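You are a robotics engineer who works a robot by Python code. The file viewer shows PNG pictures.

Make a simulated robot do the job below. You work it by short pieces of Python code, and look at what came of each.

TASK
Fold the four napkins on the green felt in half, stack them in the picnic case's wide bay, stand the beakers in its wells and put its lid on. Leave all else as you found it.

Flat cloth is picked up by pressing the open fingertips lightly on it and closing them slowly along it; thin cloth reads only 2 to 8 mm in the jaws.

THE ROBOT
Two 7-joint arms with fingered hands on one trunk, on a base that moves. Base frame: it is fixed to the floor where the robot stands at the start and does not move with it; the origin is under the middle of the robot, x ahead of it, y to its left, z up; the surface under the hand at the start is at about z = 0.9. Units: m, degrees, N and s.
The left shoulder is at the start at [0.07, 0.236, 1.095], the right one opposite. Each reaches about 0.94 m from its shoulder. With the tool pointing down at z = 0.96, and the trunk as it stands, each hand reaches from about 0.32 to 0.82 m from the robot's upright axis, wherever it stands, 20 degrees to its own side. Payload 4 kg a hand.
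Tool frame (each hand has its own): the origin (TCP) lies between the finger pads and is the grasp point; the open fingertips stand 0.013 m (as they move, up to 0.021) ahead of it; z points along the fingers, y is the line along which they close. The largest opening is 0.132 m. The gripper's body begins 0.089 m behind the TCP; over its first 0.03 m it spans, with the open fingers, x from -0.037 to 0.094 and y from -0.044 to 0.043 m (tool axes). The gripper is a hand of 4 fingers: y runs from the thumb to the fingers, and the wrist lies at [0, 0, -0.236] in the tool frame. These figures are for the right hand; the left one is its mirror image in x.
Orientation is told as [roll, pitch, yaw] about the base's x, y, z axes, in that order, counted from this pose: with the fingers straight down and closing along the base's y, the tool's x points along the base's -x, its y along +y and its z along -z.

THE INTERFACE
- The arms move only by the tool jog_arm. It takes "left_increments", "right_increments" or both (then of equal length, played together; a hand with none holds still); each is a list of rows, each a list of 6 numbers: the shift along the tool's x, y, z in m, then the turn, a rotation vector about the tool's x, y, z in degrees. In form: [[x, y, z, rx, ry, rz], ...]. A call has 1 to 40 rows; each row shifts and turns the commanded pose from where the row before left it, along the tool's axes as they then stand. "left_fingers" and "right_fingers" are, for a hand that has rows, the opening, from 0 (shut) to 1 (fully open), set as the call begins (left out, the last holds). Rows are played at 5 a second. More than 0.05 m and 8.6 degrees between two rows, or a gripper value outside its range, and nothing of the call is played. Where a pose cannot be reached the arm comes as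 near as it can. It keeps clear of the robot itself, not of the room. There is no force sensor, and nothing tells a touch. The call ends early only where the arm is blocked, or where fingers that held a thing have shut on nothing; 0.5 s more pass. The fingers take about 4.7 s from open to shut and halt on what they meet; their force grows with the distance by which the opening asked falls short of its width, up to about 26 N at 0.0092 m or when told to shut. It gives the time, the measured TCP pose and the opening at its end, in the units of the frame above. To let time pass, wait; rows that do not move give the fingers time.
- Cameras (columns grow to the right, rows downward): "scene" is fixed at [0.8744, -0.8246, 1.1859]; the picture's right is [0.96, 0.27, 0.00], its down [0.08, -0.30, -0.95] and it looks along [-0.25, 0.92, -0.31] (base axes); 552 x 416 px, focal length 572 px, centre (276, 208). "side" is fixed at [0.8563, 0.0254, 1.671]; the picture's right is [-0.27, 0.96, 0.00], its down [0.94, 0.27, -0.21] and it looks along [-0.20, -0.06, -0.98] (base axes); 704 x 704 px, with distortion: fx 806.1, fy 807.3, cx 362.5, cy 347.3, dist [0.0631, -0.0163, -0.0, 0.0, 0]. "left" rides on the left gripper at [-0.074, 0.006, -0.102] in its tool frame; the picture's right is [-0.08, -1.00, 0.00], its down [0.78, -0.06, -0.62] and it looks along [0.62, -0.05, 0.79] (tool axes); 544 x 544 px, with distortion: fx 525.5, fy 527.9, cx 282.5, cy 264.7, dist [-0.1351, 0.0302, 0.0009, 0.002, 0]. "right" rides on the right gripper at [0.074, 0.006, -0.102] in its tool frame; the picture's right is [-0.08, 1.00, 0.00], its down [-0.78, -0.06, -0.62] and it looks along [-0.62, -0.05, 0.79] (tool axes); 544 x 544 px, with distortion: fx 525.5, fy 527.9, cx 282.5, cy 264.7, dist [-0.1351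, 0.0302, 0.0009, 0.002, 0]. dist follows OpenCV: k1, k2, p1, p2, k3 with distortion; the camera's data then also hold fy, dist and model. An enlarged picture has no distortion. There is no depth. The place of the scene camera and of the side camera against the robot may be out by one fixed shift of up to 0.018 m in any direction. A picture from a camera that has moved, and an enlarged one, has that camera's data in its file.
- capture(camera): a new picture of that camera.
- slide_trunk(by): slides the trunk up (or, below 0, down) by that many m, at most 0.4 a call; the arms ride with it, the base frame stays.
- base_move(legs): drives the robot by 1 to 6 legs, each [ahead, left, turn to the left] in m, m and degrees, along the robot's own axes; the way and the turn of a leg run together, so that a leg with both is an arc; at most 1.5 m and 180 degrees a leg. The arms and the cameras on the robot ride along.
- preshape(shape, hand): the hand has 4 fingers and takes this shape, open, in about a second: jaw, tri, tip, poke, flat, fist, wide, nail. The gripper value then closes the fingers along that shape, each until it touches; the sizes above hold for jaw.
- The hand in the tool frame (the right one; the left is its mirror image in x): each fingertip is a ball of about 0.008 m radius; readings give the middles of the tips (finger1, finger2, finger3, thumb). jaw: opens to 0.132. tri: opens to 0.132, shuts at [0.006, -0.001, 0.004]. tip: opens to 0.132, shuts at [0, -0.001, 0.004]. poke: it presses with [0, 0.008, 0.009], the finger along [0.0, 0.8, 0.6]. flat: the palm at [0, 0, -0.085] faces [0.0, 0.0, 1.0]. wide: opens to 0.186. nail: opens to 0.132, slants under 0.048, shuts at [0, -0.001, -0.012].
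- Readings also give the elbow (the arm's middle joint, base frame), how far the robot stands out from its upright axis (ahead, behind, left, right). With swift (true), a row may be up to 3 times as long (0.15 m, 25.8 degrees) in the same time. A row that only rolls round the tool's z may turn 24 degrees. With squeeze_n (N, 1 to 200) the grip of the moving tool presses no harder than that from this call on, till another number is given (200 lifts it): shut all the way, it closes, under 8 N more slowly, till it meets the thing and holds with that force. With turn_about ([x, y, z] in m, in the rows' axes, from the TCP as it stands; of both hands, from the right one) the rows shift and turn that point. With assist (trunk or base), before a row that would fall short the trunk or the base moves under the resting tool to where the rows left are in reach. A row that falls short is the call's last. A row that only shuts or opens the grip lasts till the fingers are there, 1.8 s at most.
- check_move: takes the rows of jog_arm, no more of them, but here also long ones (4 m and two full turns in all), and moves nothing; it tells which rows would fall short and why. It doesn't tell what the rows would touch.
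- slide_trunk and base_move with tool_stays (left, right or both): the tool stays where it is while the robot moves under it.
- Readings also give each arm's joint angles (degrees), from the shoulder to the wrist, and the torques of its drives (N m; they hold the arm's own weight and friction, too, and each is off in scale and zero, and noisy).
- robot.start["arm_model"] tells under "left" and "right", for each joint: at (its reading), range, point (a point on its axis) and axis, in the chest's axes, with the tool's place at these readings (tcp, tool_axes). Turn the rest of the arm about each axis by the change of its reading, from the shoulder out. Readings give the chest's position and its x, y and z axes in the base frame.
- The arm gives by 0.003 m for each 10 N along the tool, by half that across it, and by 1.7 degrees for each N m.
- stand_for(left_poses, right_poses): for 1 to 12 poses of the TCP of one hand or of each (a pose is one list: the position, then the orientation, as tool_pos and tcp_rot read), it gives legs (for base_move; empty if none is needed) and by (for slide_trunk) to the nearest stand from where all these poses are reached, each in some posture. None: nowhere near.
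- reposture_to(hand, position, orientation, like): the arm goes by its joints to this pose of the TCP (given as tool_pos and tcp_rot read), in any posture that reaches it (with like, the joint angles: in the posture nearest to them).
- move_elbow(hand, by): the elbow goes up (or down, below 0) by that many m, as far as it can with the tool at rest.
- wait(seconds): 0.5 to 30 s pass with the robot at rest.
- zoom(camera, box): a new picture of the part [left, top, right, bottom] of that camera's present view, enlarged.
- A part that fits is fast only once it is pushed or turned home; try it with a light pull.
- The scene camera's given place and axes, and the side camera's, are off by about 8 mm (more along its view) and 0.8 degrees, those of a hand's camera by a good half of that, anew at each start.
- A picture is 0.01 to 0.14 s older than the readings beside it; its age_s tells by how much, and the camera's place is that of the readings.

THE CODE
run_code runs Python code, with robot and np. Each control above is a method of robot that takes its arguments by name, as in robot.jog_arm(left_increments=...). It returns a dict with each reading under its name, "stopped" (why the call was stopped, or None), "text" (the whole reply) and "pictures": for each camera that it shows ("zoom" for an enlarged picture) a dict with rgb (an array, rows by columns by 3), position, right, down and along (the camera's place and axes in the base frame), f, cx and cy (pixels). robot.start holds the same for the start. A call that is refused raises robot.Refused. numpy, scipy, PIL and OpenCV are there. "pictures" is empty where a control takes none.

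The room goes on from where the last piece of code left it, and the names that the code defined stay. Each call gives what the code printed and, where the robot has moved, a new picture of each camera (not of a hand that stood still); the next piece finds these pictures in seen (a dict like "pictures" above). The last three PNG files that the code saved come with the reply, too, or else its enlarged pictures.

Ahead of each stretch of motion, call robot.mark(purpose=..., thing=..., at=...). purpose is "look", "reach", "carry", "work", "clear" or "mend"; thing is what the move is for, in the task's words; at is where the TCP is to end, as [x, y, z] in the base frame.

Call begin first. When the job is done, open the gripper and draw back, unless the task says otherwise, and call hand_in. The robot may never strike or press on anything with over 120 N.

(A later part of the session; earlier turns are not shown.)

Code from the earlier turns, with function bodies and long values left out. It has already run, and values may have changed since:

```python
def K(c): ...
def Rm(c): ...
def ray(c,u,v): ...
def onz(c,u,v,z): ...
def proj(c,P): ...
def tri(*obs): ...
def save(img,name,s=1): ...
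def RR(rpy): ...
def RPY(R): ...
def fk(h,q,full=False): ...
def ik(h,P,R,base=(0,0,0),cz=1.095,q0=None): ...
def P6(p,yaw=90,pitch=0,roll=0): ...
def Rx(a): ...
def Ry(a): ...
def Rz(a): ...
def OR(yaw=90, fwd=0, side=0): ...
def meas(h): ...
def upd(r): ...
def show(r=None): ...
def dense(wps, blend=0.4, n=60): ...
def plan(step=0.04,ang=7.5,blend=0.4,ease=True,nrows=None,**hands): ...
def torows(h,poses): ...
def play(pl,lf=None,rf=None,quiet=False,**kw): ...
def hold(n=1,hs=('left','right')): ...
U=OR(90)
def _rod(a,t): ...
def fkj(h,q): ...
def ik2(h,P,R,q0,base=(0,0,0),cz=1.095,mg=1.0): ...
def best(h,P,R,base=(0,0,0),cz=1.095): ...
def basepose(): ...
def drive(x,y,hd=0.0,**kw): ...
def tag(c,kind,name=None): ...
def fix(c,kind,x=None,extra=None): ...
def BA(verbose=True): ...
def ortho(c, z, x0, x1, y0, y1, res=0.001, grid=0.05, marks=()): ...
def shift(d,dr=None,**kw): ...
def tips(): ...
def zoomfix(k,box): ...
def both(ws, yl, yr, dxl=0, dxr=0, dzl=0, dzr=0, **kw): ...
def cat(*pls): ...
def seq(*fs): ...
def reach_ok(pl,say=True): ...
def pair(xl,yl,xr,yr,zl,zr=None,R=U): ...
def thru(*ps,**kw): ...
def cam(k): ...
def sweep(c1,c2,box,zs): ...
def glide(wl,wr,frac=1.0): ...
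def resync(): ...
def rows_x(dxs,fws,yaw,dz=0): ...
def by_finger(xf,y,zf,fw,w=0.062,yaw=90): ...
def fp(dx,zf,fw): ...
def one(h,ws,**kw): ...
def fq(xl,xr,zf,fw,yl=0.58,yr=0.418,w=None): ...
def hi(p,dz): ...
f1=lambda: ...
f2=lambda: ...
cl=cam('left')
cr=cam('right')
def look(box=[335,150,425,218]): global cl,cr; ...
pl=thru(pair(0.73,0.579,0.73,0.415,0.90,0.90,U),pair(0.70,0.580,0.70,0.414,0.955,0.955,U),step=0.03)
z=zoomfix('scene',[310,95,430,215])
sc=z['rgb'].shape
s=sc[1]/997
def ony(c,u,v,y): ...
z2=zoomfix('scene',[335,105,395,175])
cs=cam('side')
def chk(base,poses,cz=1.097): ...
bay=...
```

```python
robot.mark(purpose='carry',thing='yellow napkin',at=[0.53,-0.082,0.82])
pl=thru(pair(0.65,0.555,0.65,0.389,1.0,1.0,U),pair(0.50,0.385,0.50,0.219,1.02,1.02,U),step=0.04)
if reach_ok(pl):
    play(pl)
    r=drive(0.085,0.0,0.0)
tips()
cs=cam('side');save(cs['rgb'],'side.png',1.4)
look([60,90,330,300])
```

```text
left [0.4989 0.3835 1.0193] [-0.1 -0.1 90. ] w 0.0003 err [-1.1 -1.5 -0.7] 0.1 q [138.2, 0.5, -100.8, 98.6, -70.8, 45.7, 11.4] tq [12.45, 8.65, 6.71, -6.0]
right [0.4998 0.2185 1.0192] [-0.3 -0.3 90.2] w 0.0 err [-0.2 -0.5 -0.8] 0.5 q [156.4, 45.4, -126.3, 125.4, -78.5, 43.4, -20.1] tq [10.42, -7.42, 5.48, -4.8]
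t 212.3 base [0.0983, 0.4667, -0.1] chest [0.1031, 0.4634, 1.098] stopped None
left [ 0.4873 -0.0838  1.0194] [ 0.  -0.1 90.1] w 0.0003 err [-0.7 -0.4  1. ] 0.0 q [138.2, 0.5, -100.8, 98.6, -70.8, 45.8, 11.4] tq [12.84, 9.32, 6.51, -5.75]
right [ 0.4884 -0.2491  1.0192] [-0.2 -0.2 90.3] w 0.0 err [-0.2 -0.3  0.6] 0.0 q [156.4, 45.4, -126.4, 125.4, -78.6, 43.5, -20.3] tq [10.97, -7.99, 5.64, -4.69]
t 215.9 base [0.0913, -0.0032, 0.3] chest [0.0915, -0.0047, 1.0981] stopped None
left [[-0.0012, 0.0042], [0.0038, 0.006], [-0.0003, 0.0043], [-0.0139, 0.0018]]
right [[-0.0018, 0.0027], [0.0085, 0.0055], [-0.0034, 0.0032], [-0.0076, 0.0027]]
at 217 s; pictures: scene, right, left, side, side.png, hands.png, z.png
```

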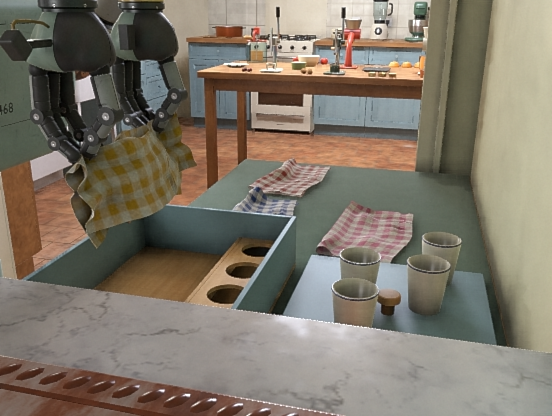

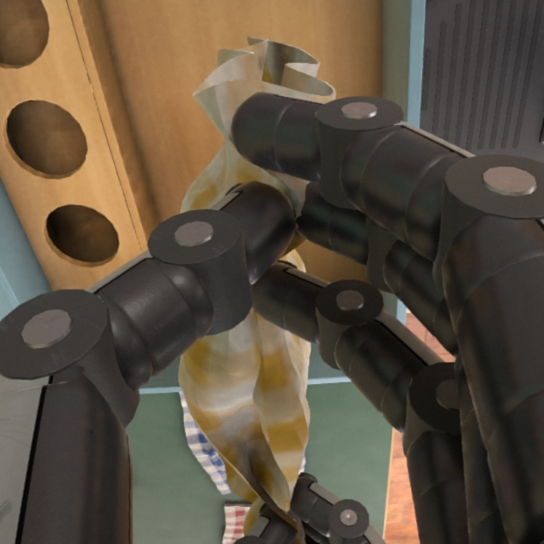

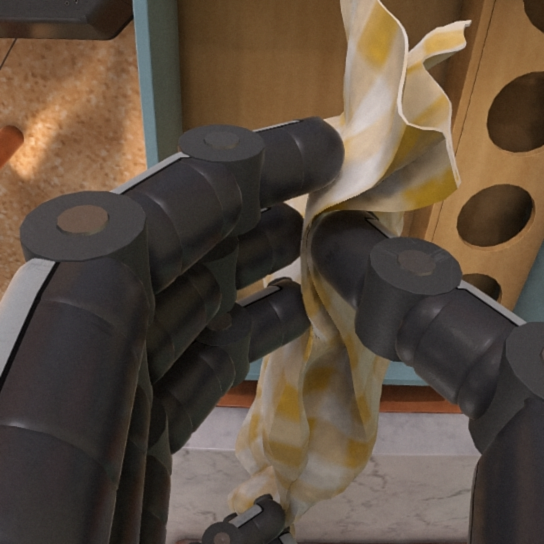

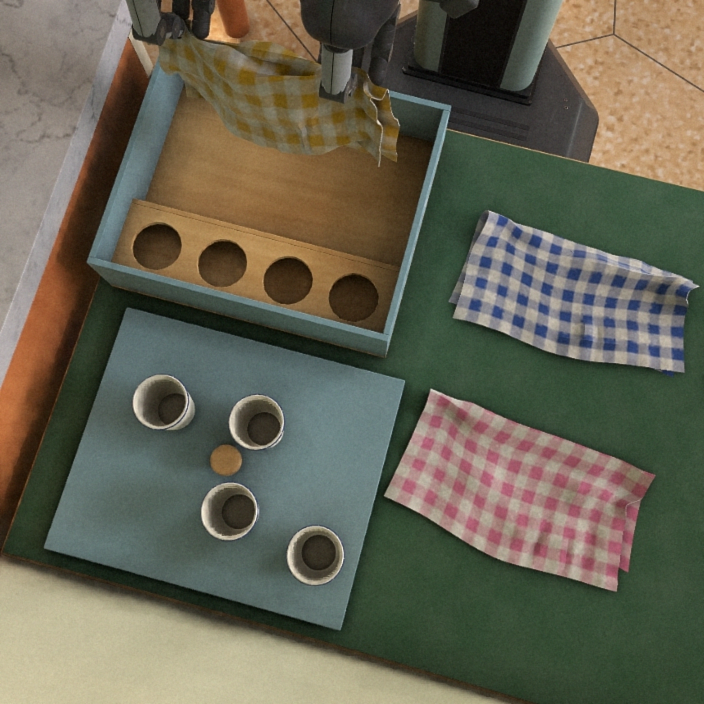

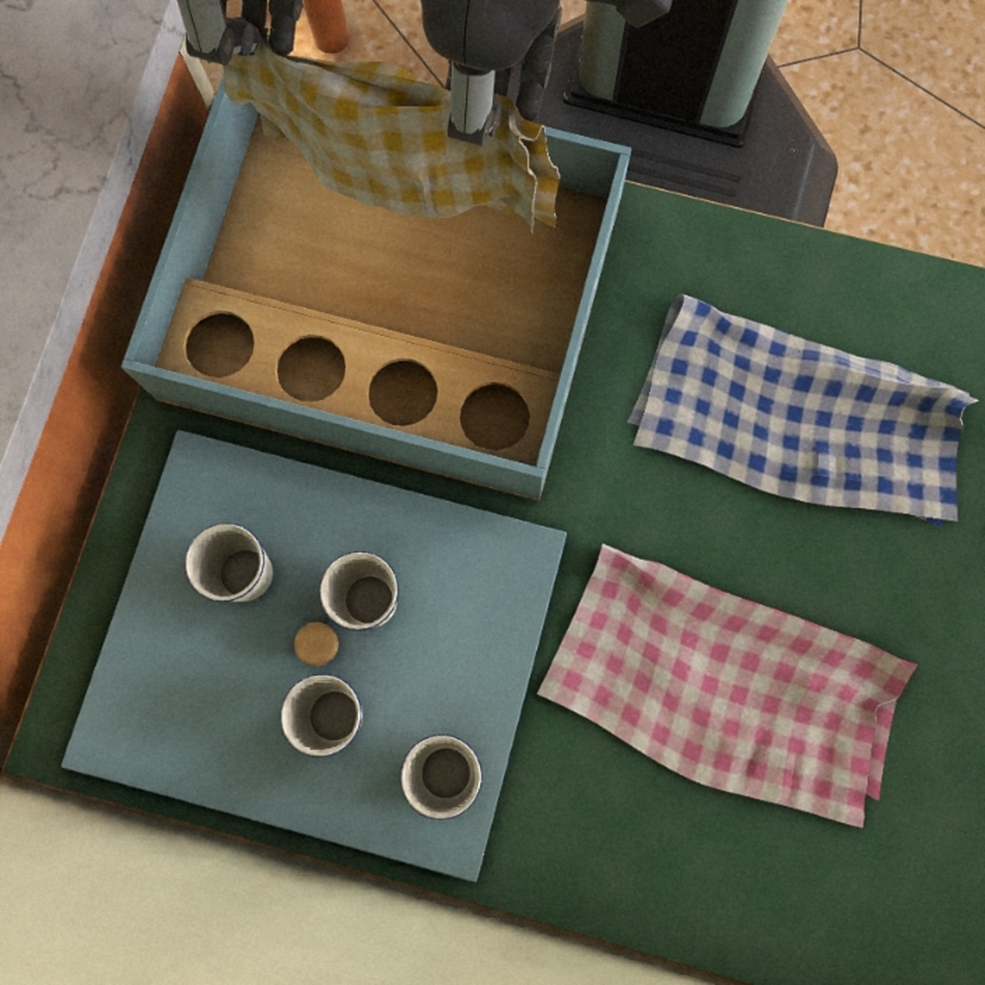

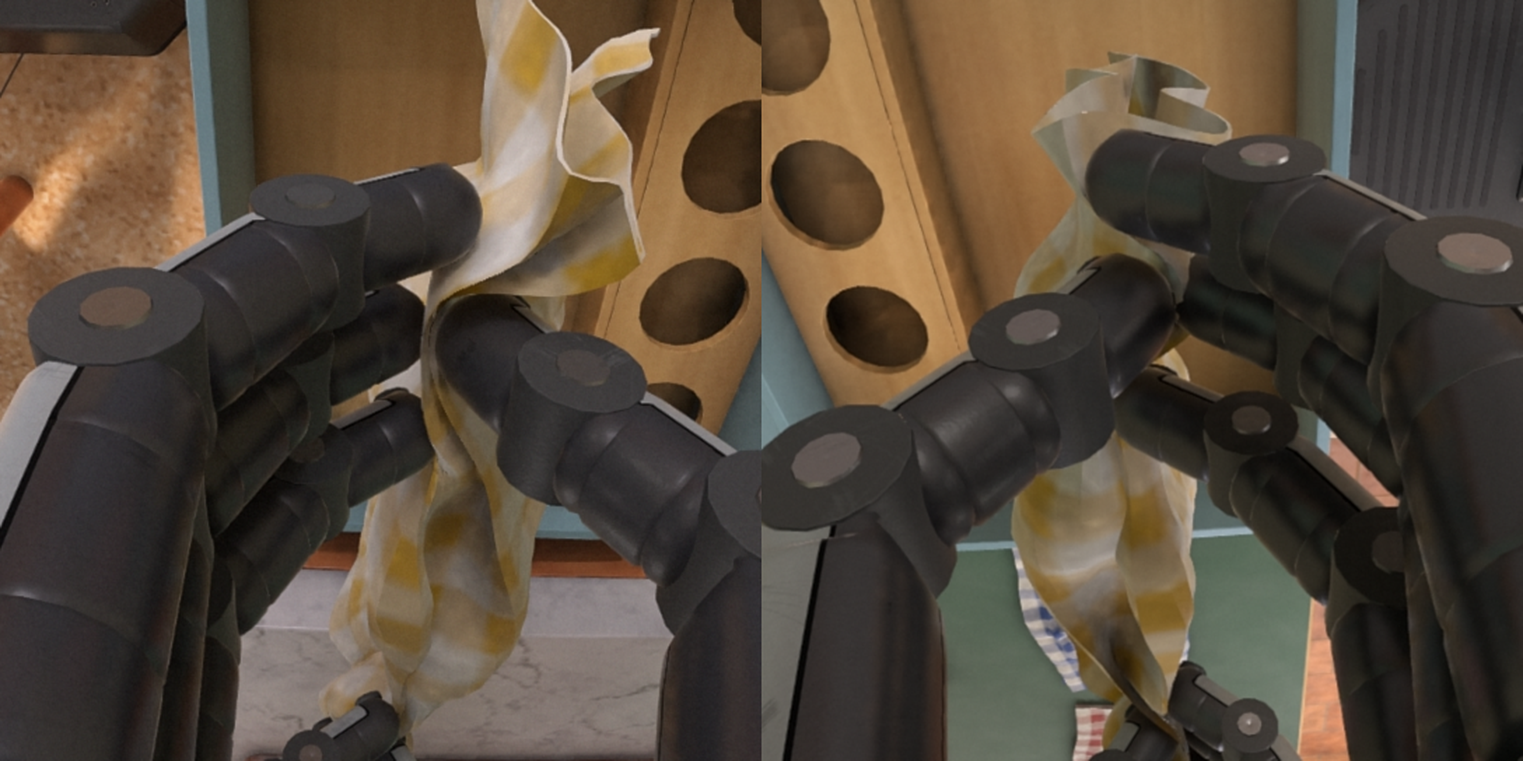

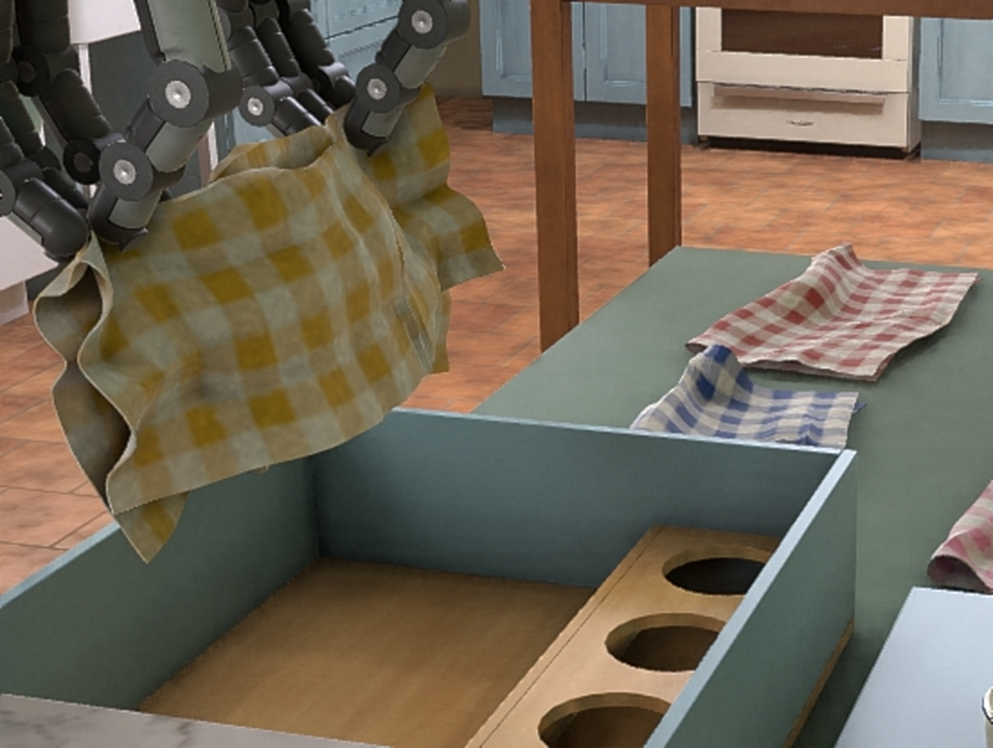

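```python
z=zoomfix('scene',[60,90,330,300]); s=z['rgb'].shape[1]/997
print('Ltop',tri((z,505*s,267*s),(cs,531/1.4,232/1.4)),tri((z,505*s,267*s),(cl,468,22)))
for zz in (0.93,0.95,0.97): print('Lbot',zz,onz(cs,556/1.4,226/1.4,zz))
print('Rnear',tri((z,148*s,561*s),(cs,266/1.4,136/1.4)))
print('Rtop',tri((z,37*s,305*s),(cr,335,92)))
a=ortho(cs,0.869,0.38,0.72,-0.36,0.04,res=0.0005,grid=0.02)
b=ortho(cl,0.869,0.38,0.72,-0.36,0.04,res=0.0005,grid=0.02)
c=ortho(cr,0.869,0.38,0.72,-0.36,0.04,res=0.0005,grid=0.02)
save(np.hstack([a,b]),'o1.png');save(np.hstack([c,ortho(cr,0.826,0.38,0.72,-0.36,0.04,res=0.0005,grid=0.02)]),'o2.png')
```

```text
Ltop (array([ 0.5364, -0.0465,  0.9551]), [0.0005, 0.0005]) (array([ 0.5369, -0.0428,  0.9551]), [0.0025, 0.0025])
Lbot 0.93 [ 0.5165 -0.0335  0.93  ]
Lbot 0.95 [ 0.5257 -0.0318  0.95  ]
Lbot 0.97 [ 0.5349 -0.0301  0.97  ]
Rnear (array([ 0.4958, -0.259 ,  0.9038]), [0.0008, 0.0008])
Rtop (array([ 0.4721, -0.2724,  0.9949]), [0.0008, 0.0008])
at 217 s; pictures: o1.png, o2.png
```

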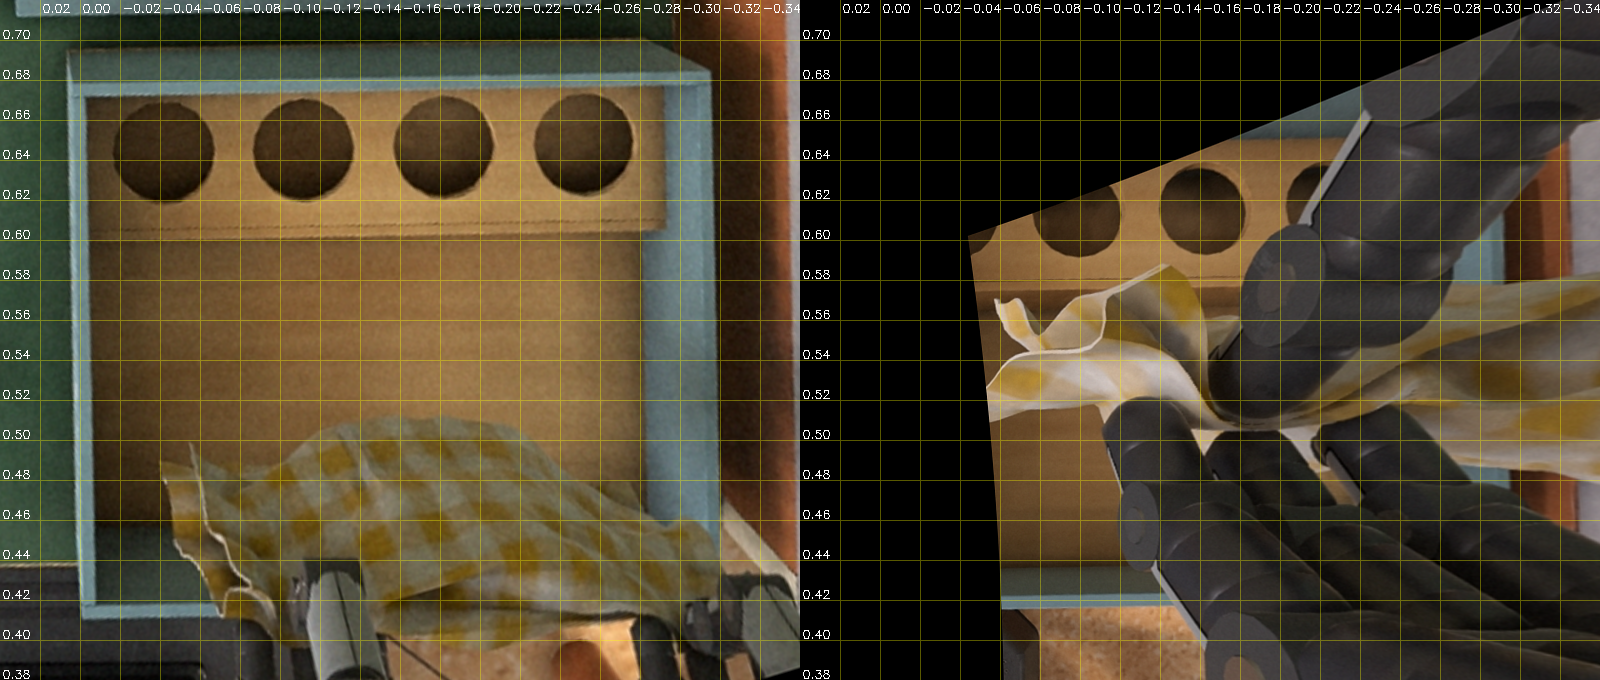

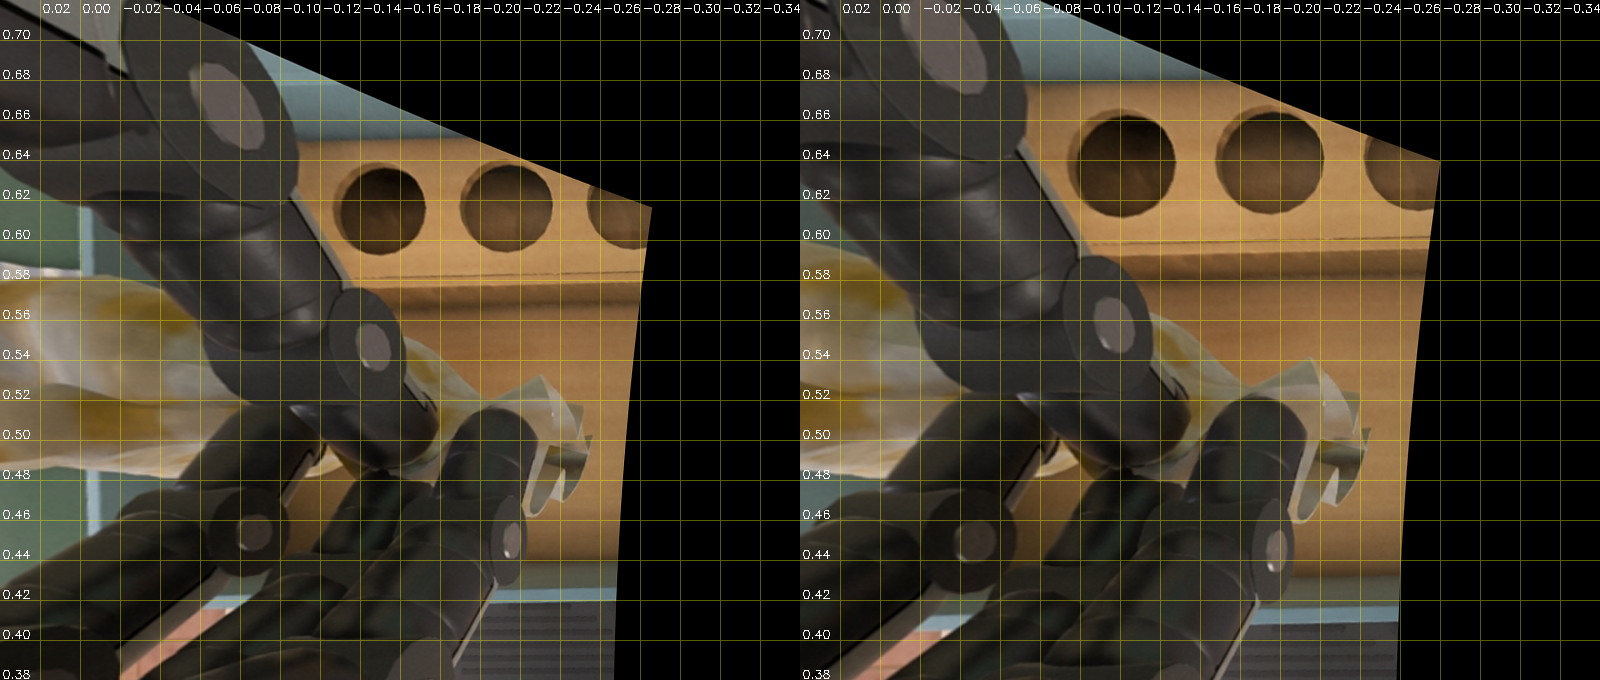

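```python
R5=OR(90,5)
pl=thru(pair(0.515,-0.081,0.53,-0.246,0.96,0.97,U),pair(0.528,-0.082,0.562,-0.244,0.875,0.912,R5),step=0.035)
if reach_ok(pl): play(pl)
cs=cam('side');save(cs['rgb'][:400,60:480],'side.png',2.4)
look([60,130,330,320])
```

```text
left [ 0.5279 -0.0826  0.8775] [-5.2  0.1 90.1] w 0.0003 err [-0.1 -0.6  2.5] 0.2 q [124.7, -2.4, -109.8, 103.3, -62.5, 23.8, 16.3] tq [14.94, 6.04, 7.48, -4.47]
right [ 0.5612 -0.2427  0.913 ] [-4.7 -0.2 90.1] w 0.0 err [-0.8  1.3  1. ] 0.4 q [140.4, 43.1, -130.9, 121.9, -67.3, 23.3, -18.1] tq [14.36, -5.28, 6.77, -4.07]
t 218.2 base [0.0913, -0.0032, 0.3] chest [0.092, -0.0042, 1.0984] stopped None
at 219 s; pictures: scene, right, left, side, side.png, hands.png, z.png
```

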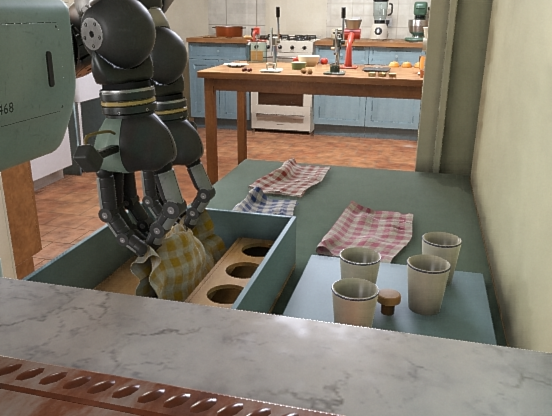

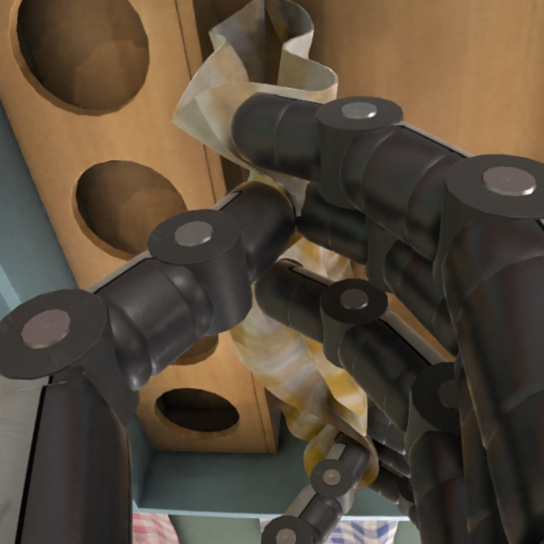

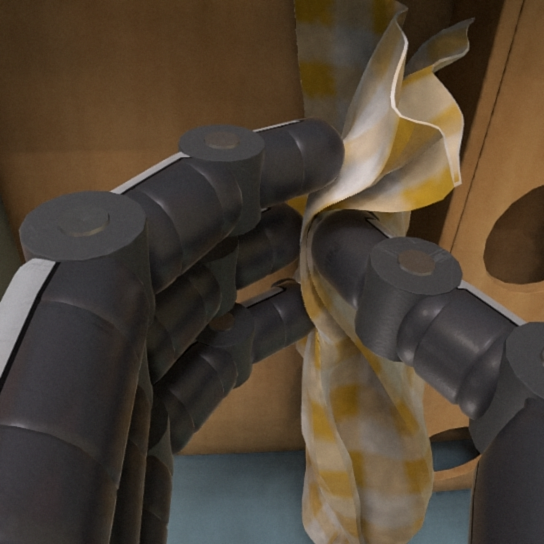

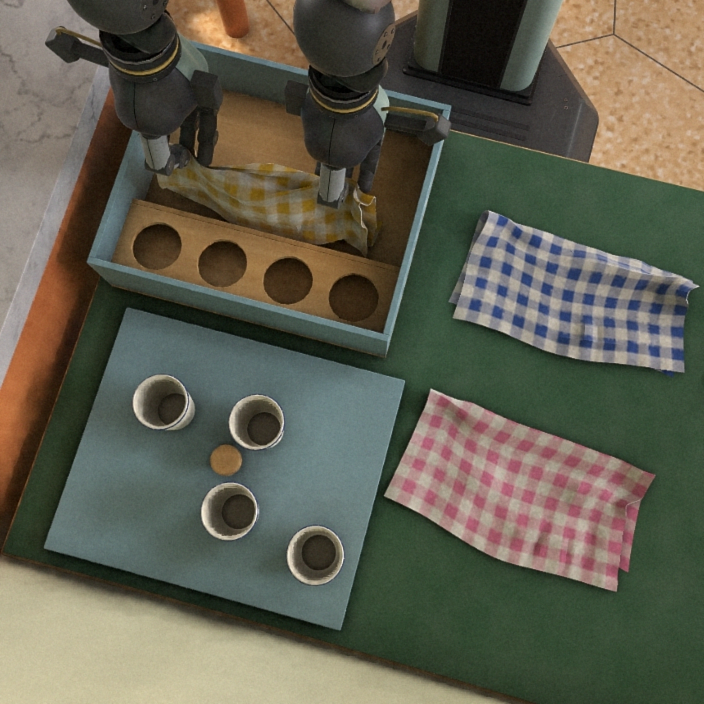

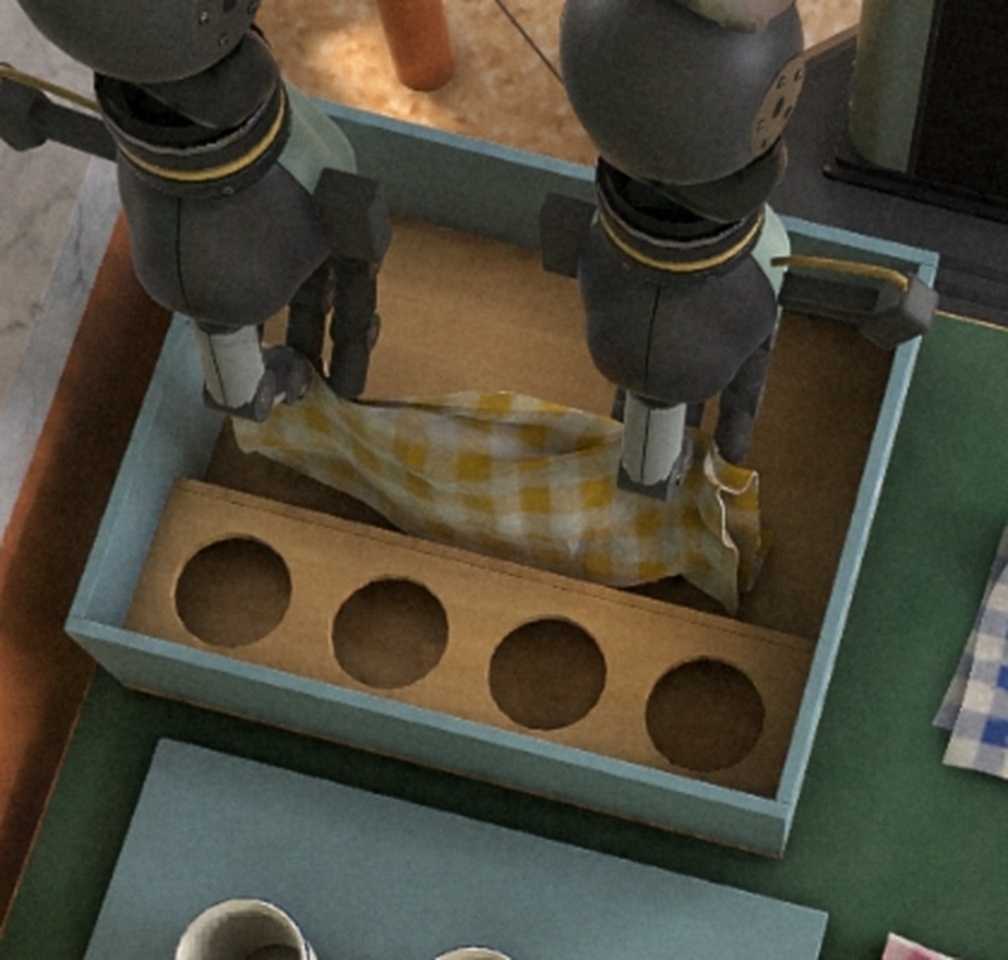

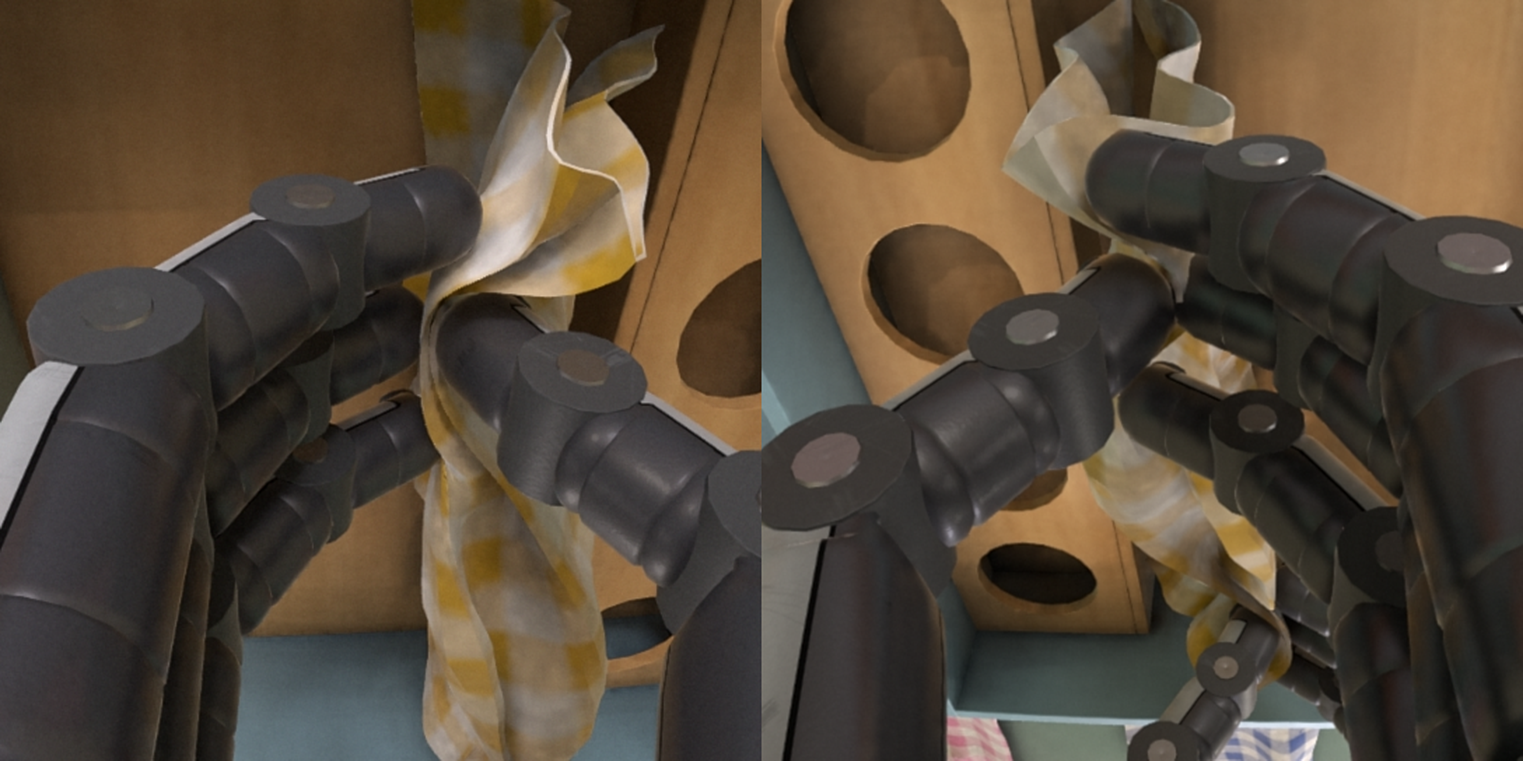

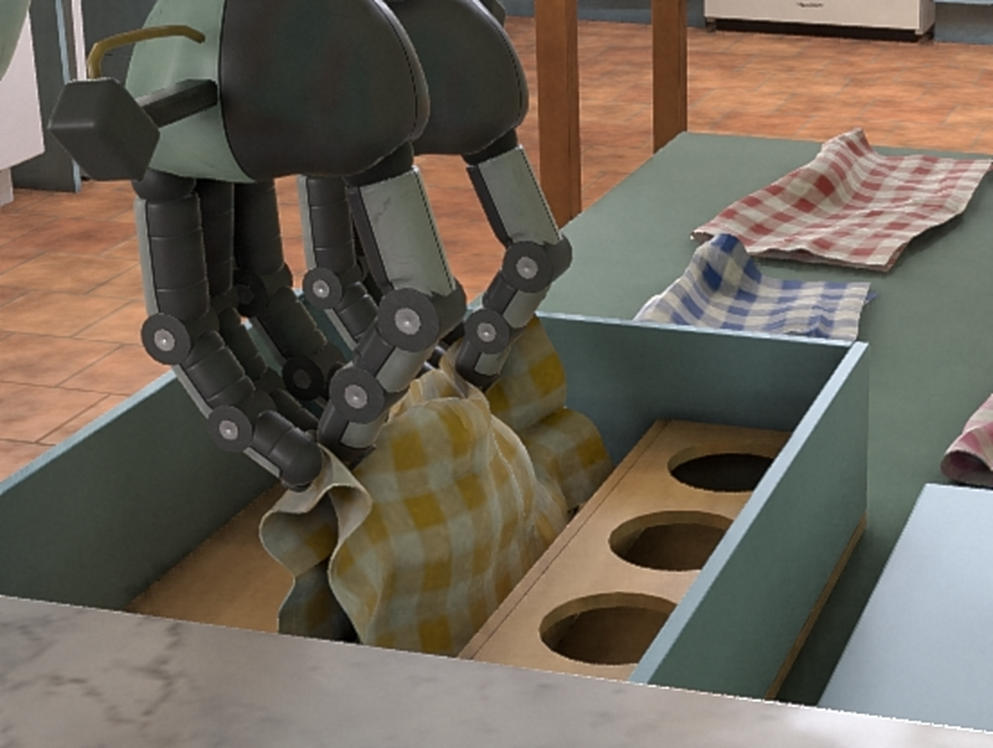

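```python
b=ortho(cl,0.79,0.44,0.64,-0.16,0.0,res=0.0003,grid=0.02)
b=np.clip(b.astype(float)*1.6,0,255)
z=zoomfix('side',[290,160,410,280])
save(b,'o1.png',1.5);save(np.clip(z['rgb']*1.5,0,255),'z.png',1.3)
z3=zoomfix('left',[260,0,500,240]);save(np.clip(z3['rgb']*1.6,0,255),'zz.png',1.6)
```

```text
at 219 s; pictures: o1.png, z.png, zz.png
```

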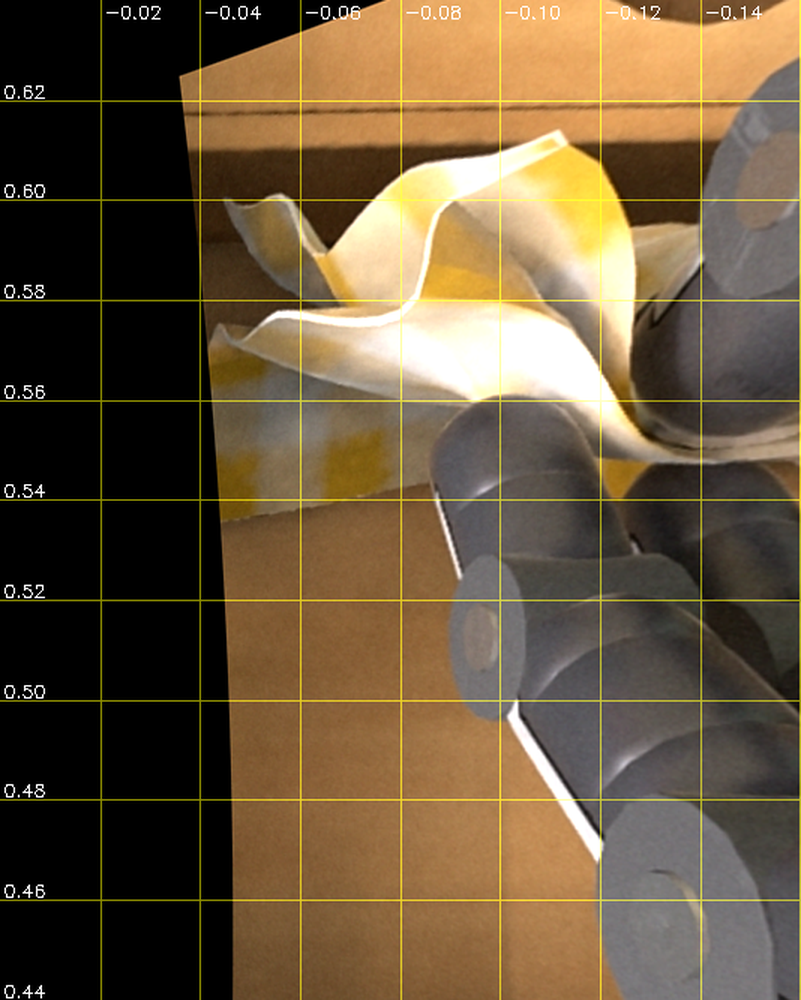

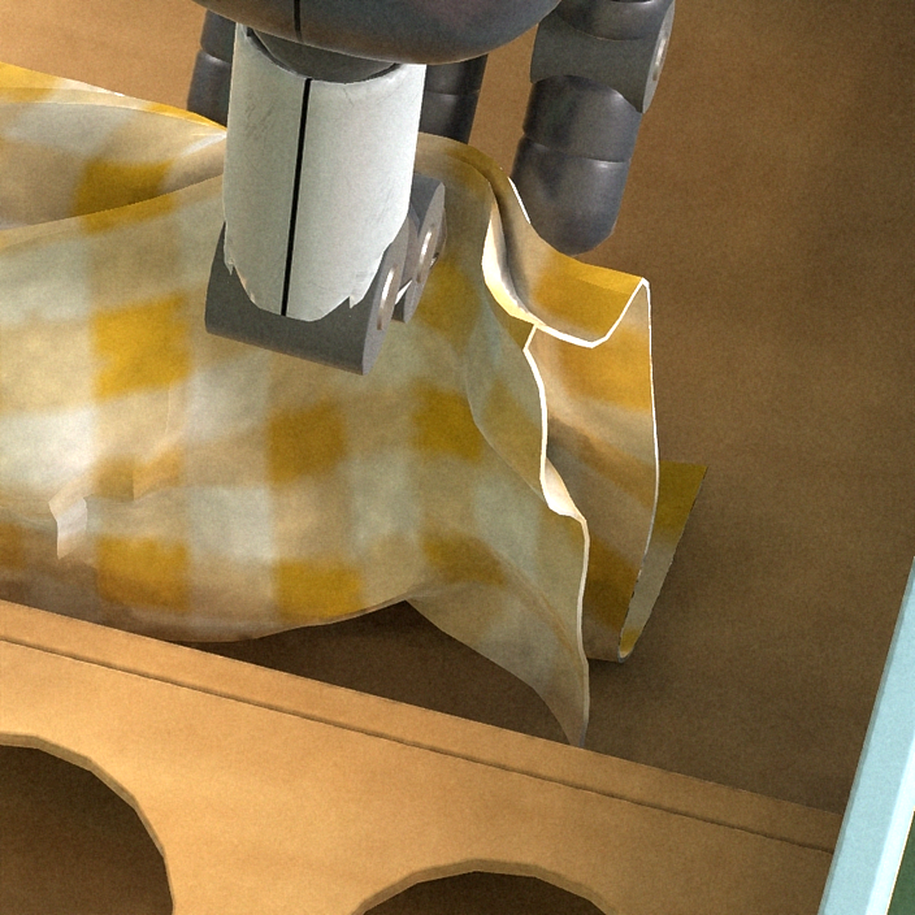

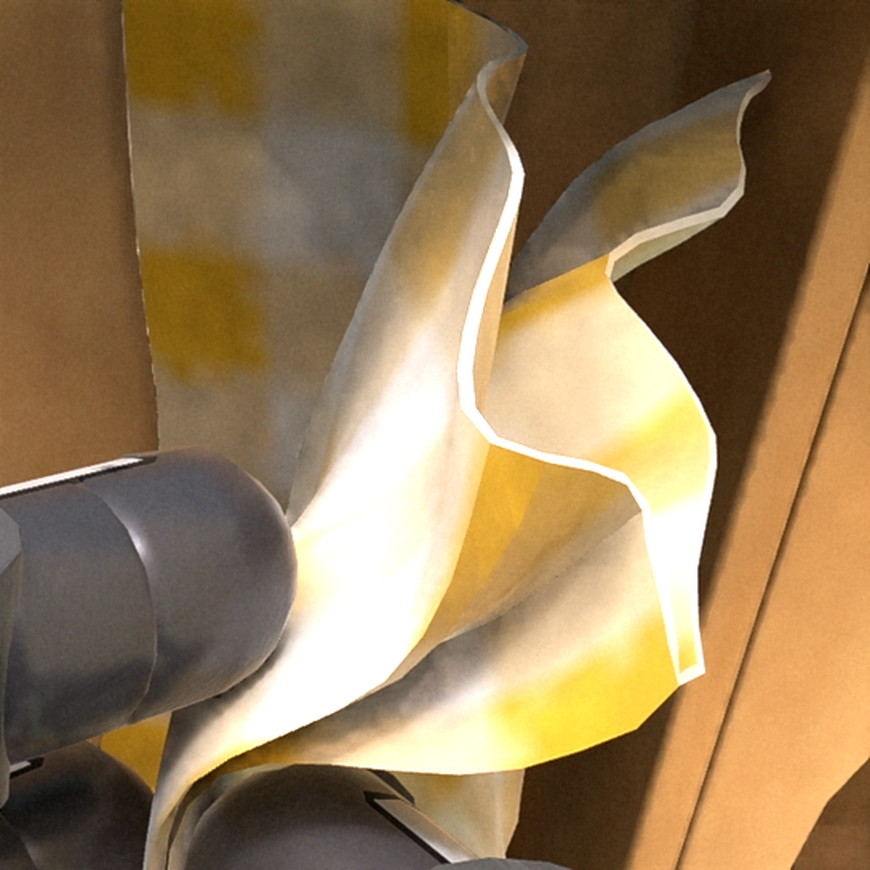

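```python
robot.mark(purpose='mend',thing='yellow napkin',at=[0.605,-0.081,0.945])
R10=OR(90,10)
pl=thru(pair(0.55,-0.081,0.57,-0.246,0.94,0.945,R5),pair(0.605,-0.081,0.605,-0.246,0.95,0.95,R10),step=0.03)
if reach_ok(pl): play(pl)
z=zoomfix('side',[110,110,450,380]);save(np.clip(z['rgb']*1.3,0,255),'side.png',1.4)
look([100,150,320,310])
```

```text
left [ 0.6047 -0.081   0.951 ] [-9.7  0.  90. ] w 0.0003 err [-0.3  0.   1. ] 0.3 q [130.7, -3.6, -112.2, 89.6, -65.8, 30.9, 3.6] tq [15.94, 8.58, 7.27, -6.41]
right [ 0.6045 -0.2454  0.9508] [-10.1   0.   90.3] w 0.0 err [-0.5  0.6  0.8] 0.3 q [142.8, 41.1, -130.6, 116.0, -67.6, 23.3, -21.8] tq [14.86, -5.54, 6.55, -4.19]
t 220.2 base [0.0913, -0.0032, 0.3] chest [0.0922, -0.004, 1.0982] stopped None
at 221 s; pictures: scene, right, left, side, side.png, hands.png, z.png
```

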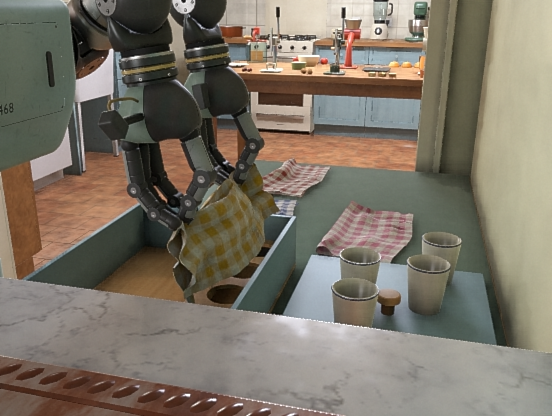

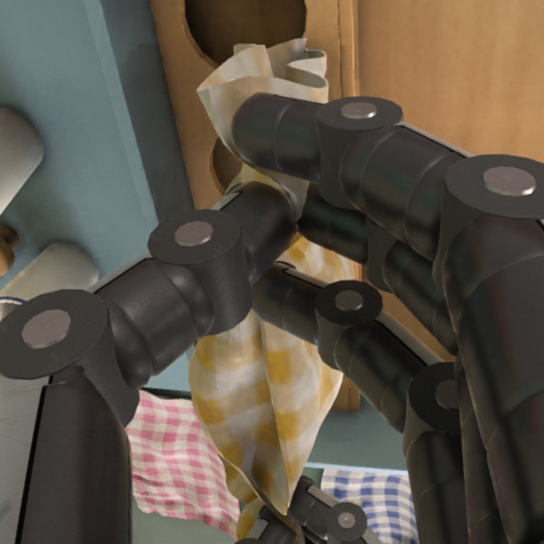

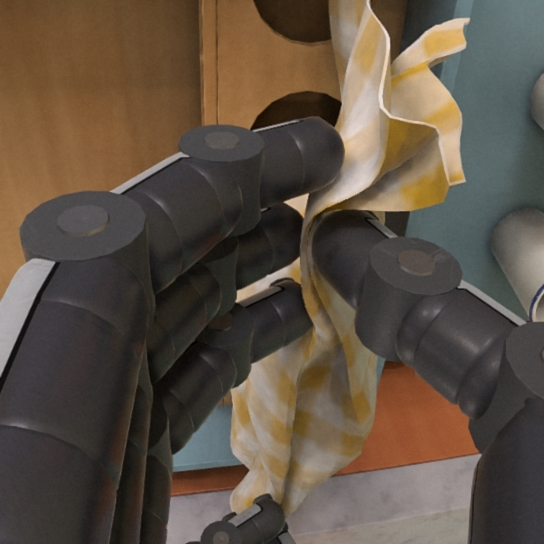

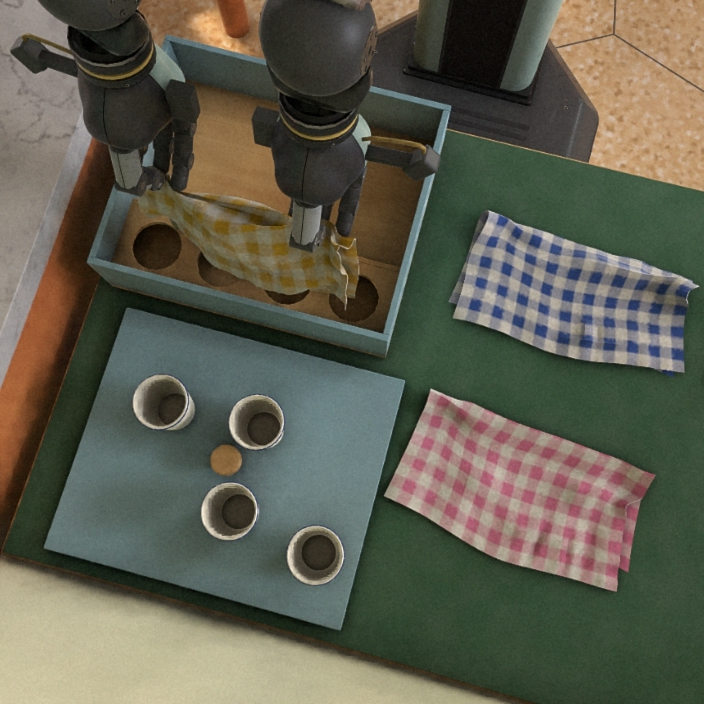

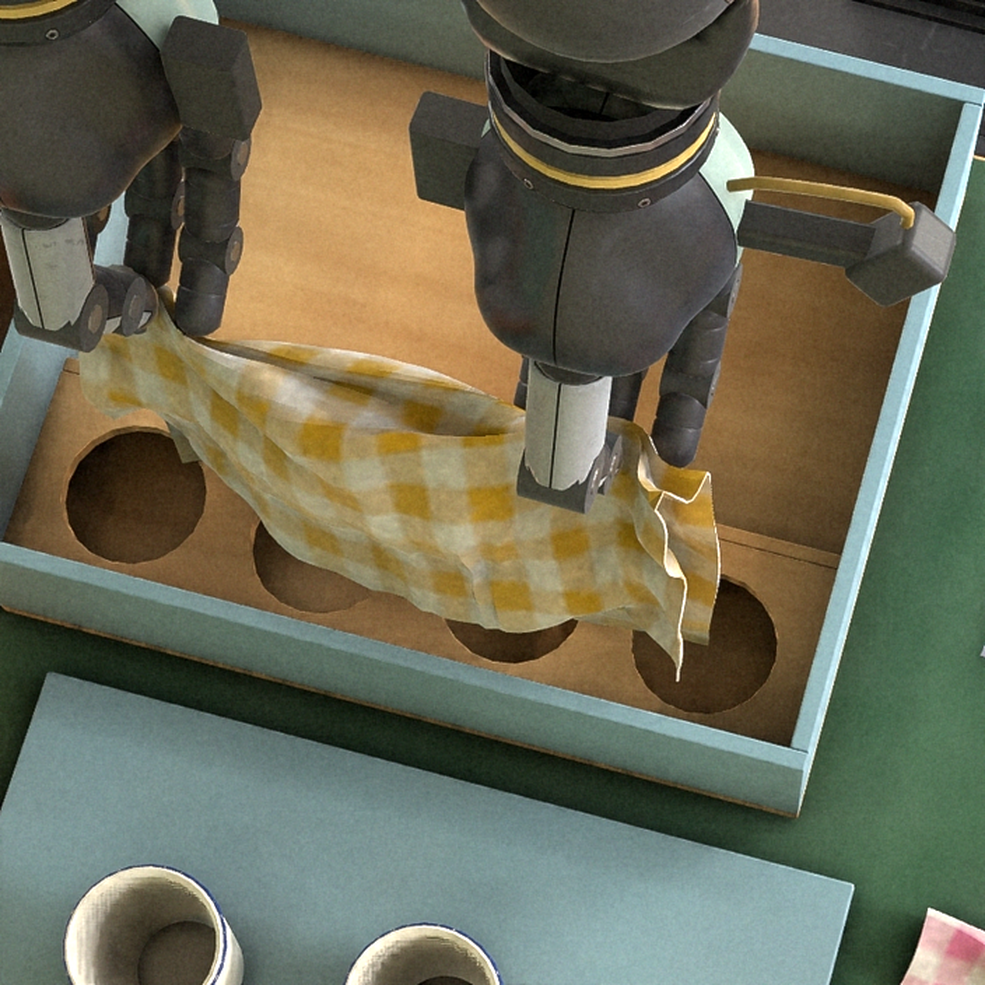

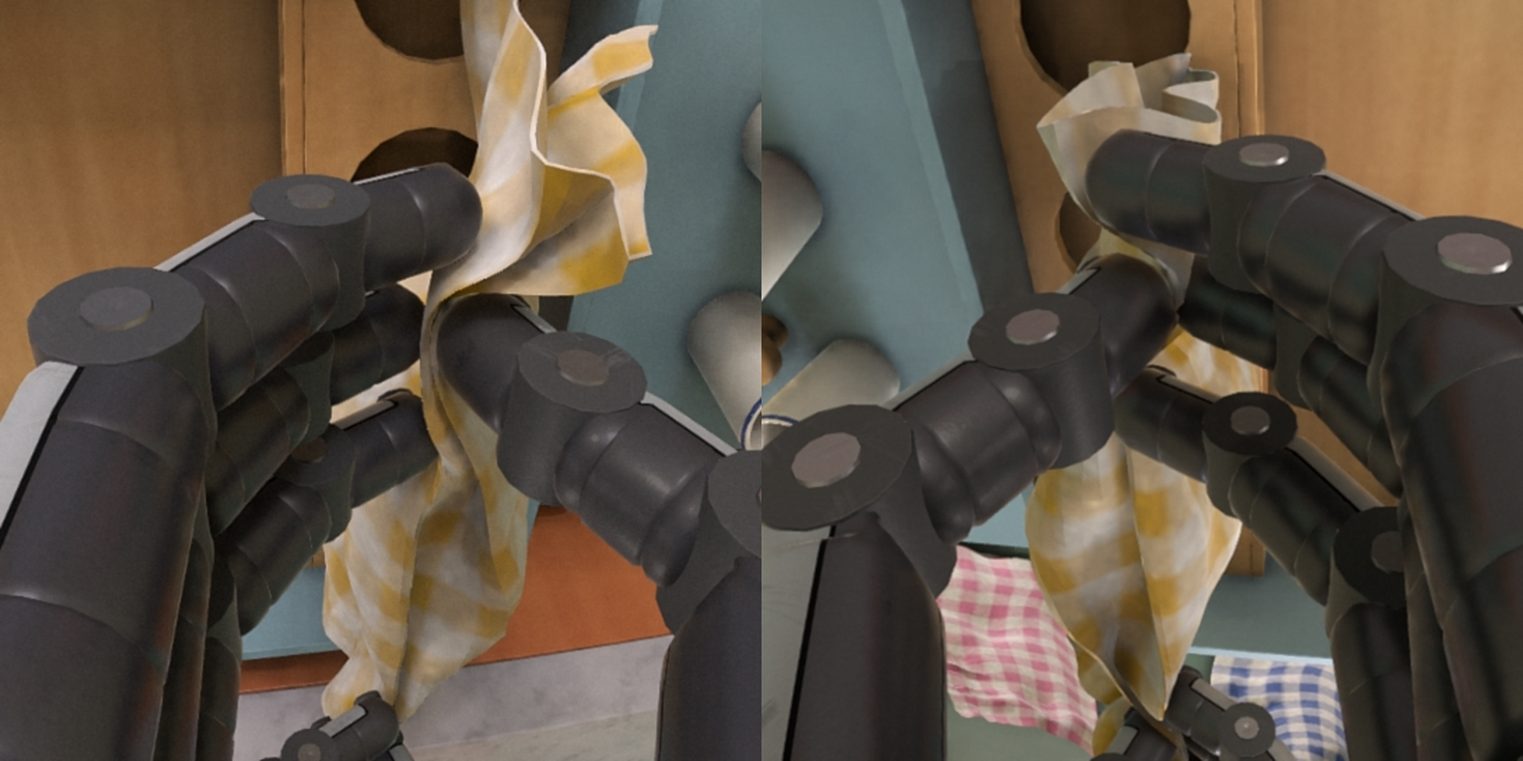

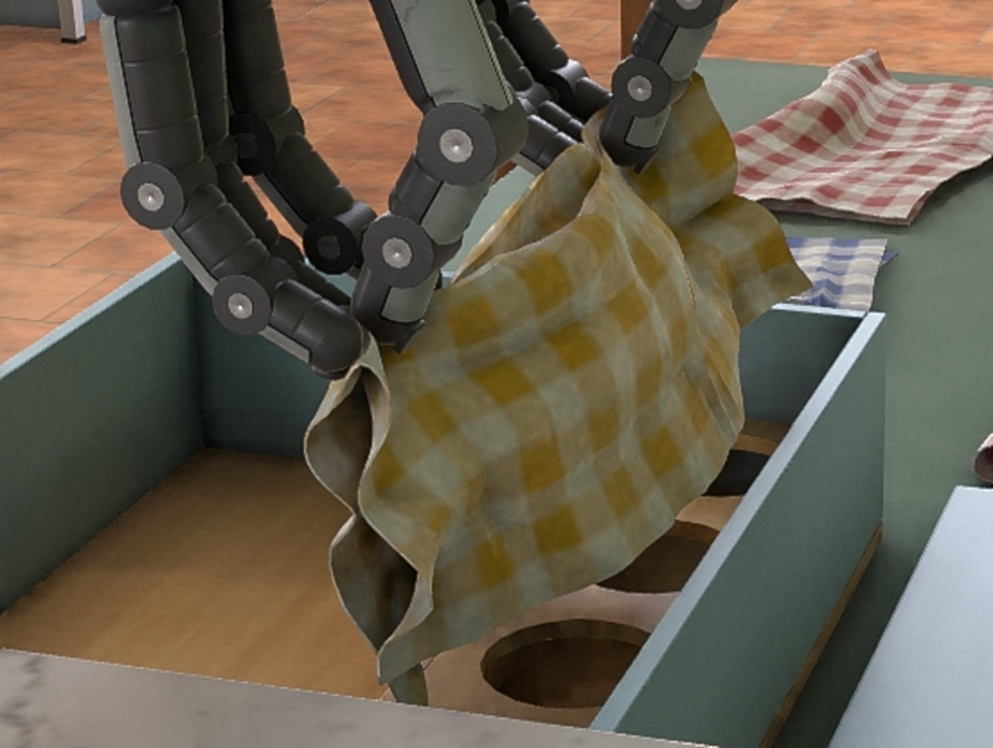

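```python
robot.mark(purpose='carry',thing='yellow napkin',at=[0.481,-0.080,0.815])
pl=both([(0.622,0.946,R10),(0.598,0.922,R10),(0.55,0.882,R10),(0.507,0.842,OR(90,3)),(0.481,0.816,OR(90,-5))],-0.080,-0.246,dxr=0.001,step=0.022,blend=0.5)
print(len(pl['left']))
if reach_ok(pl): play(pl)
def lookbay():
    z=zoomfix('side',[100,20,460,380]);save(np.clip(z['rgb']*1.3,0,255),'side.png',1.4)
    look([60,150,300,310])
lookbay()
```

```text
11
left [ 0.4795 -0.0807  0.8173] [ 4.8  0.  90. ] w 0.0003 err [-1.5 -0.7  1.3] 0.2 q [116.3, -2.7, -111.0, 104.6, -60.4, 24.5, 17.7] tq [15.62, 6.0, 8.2, -3.37]
right [ 0.4812 -0.245   0.8168] [ 5.   0.  90.1] w 0.0 err [-0.8  1.   0.8] 0.1 q [125.9, 48.1, -128.1, 130.4, -68.9, 16.0, -13.5] tq [14.26, -4.65, 6.26, -1.72]
t 223.9 base [0.0913, -0.0032, 0.3] chest [0.092, -0.0042, 1.098] stopped None
at 224 s; pictures: scene, right, left, side, side.png, hands.png, z.png
```

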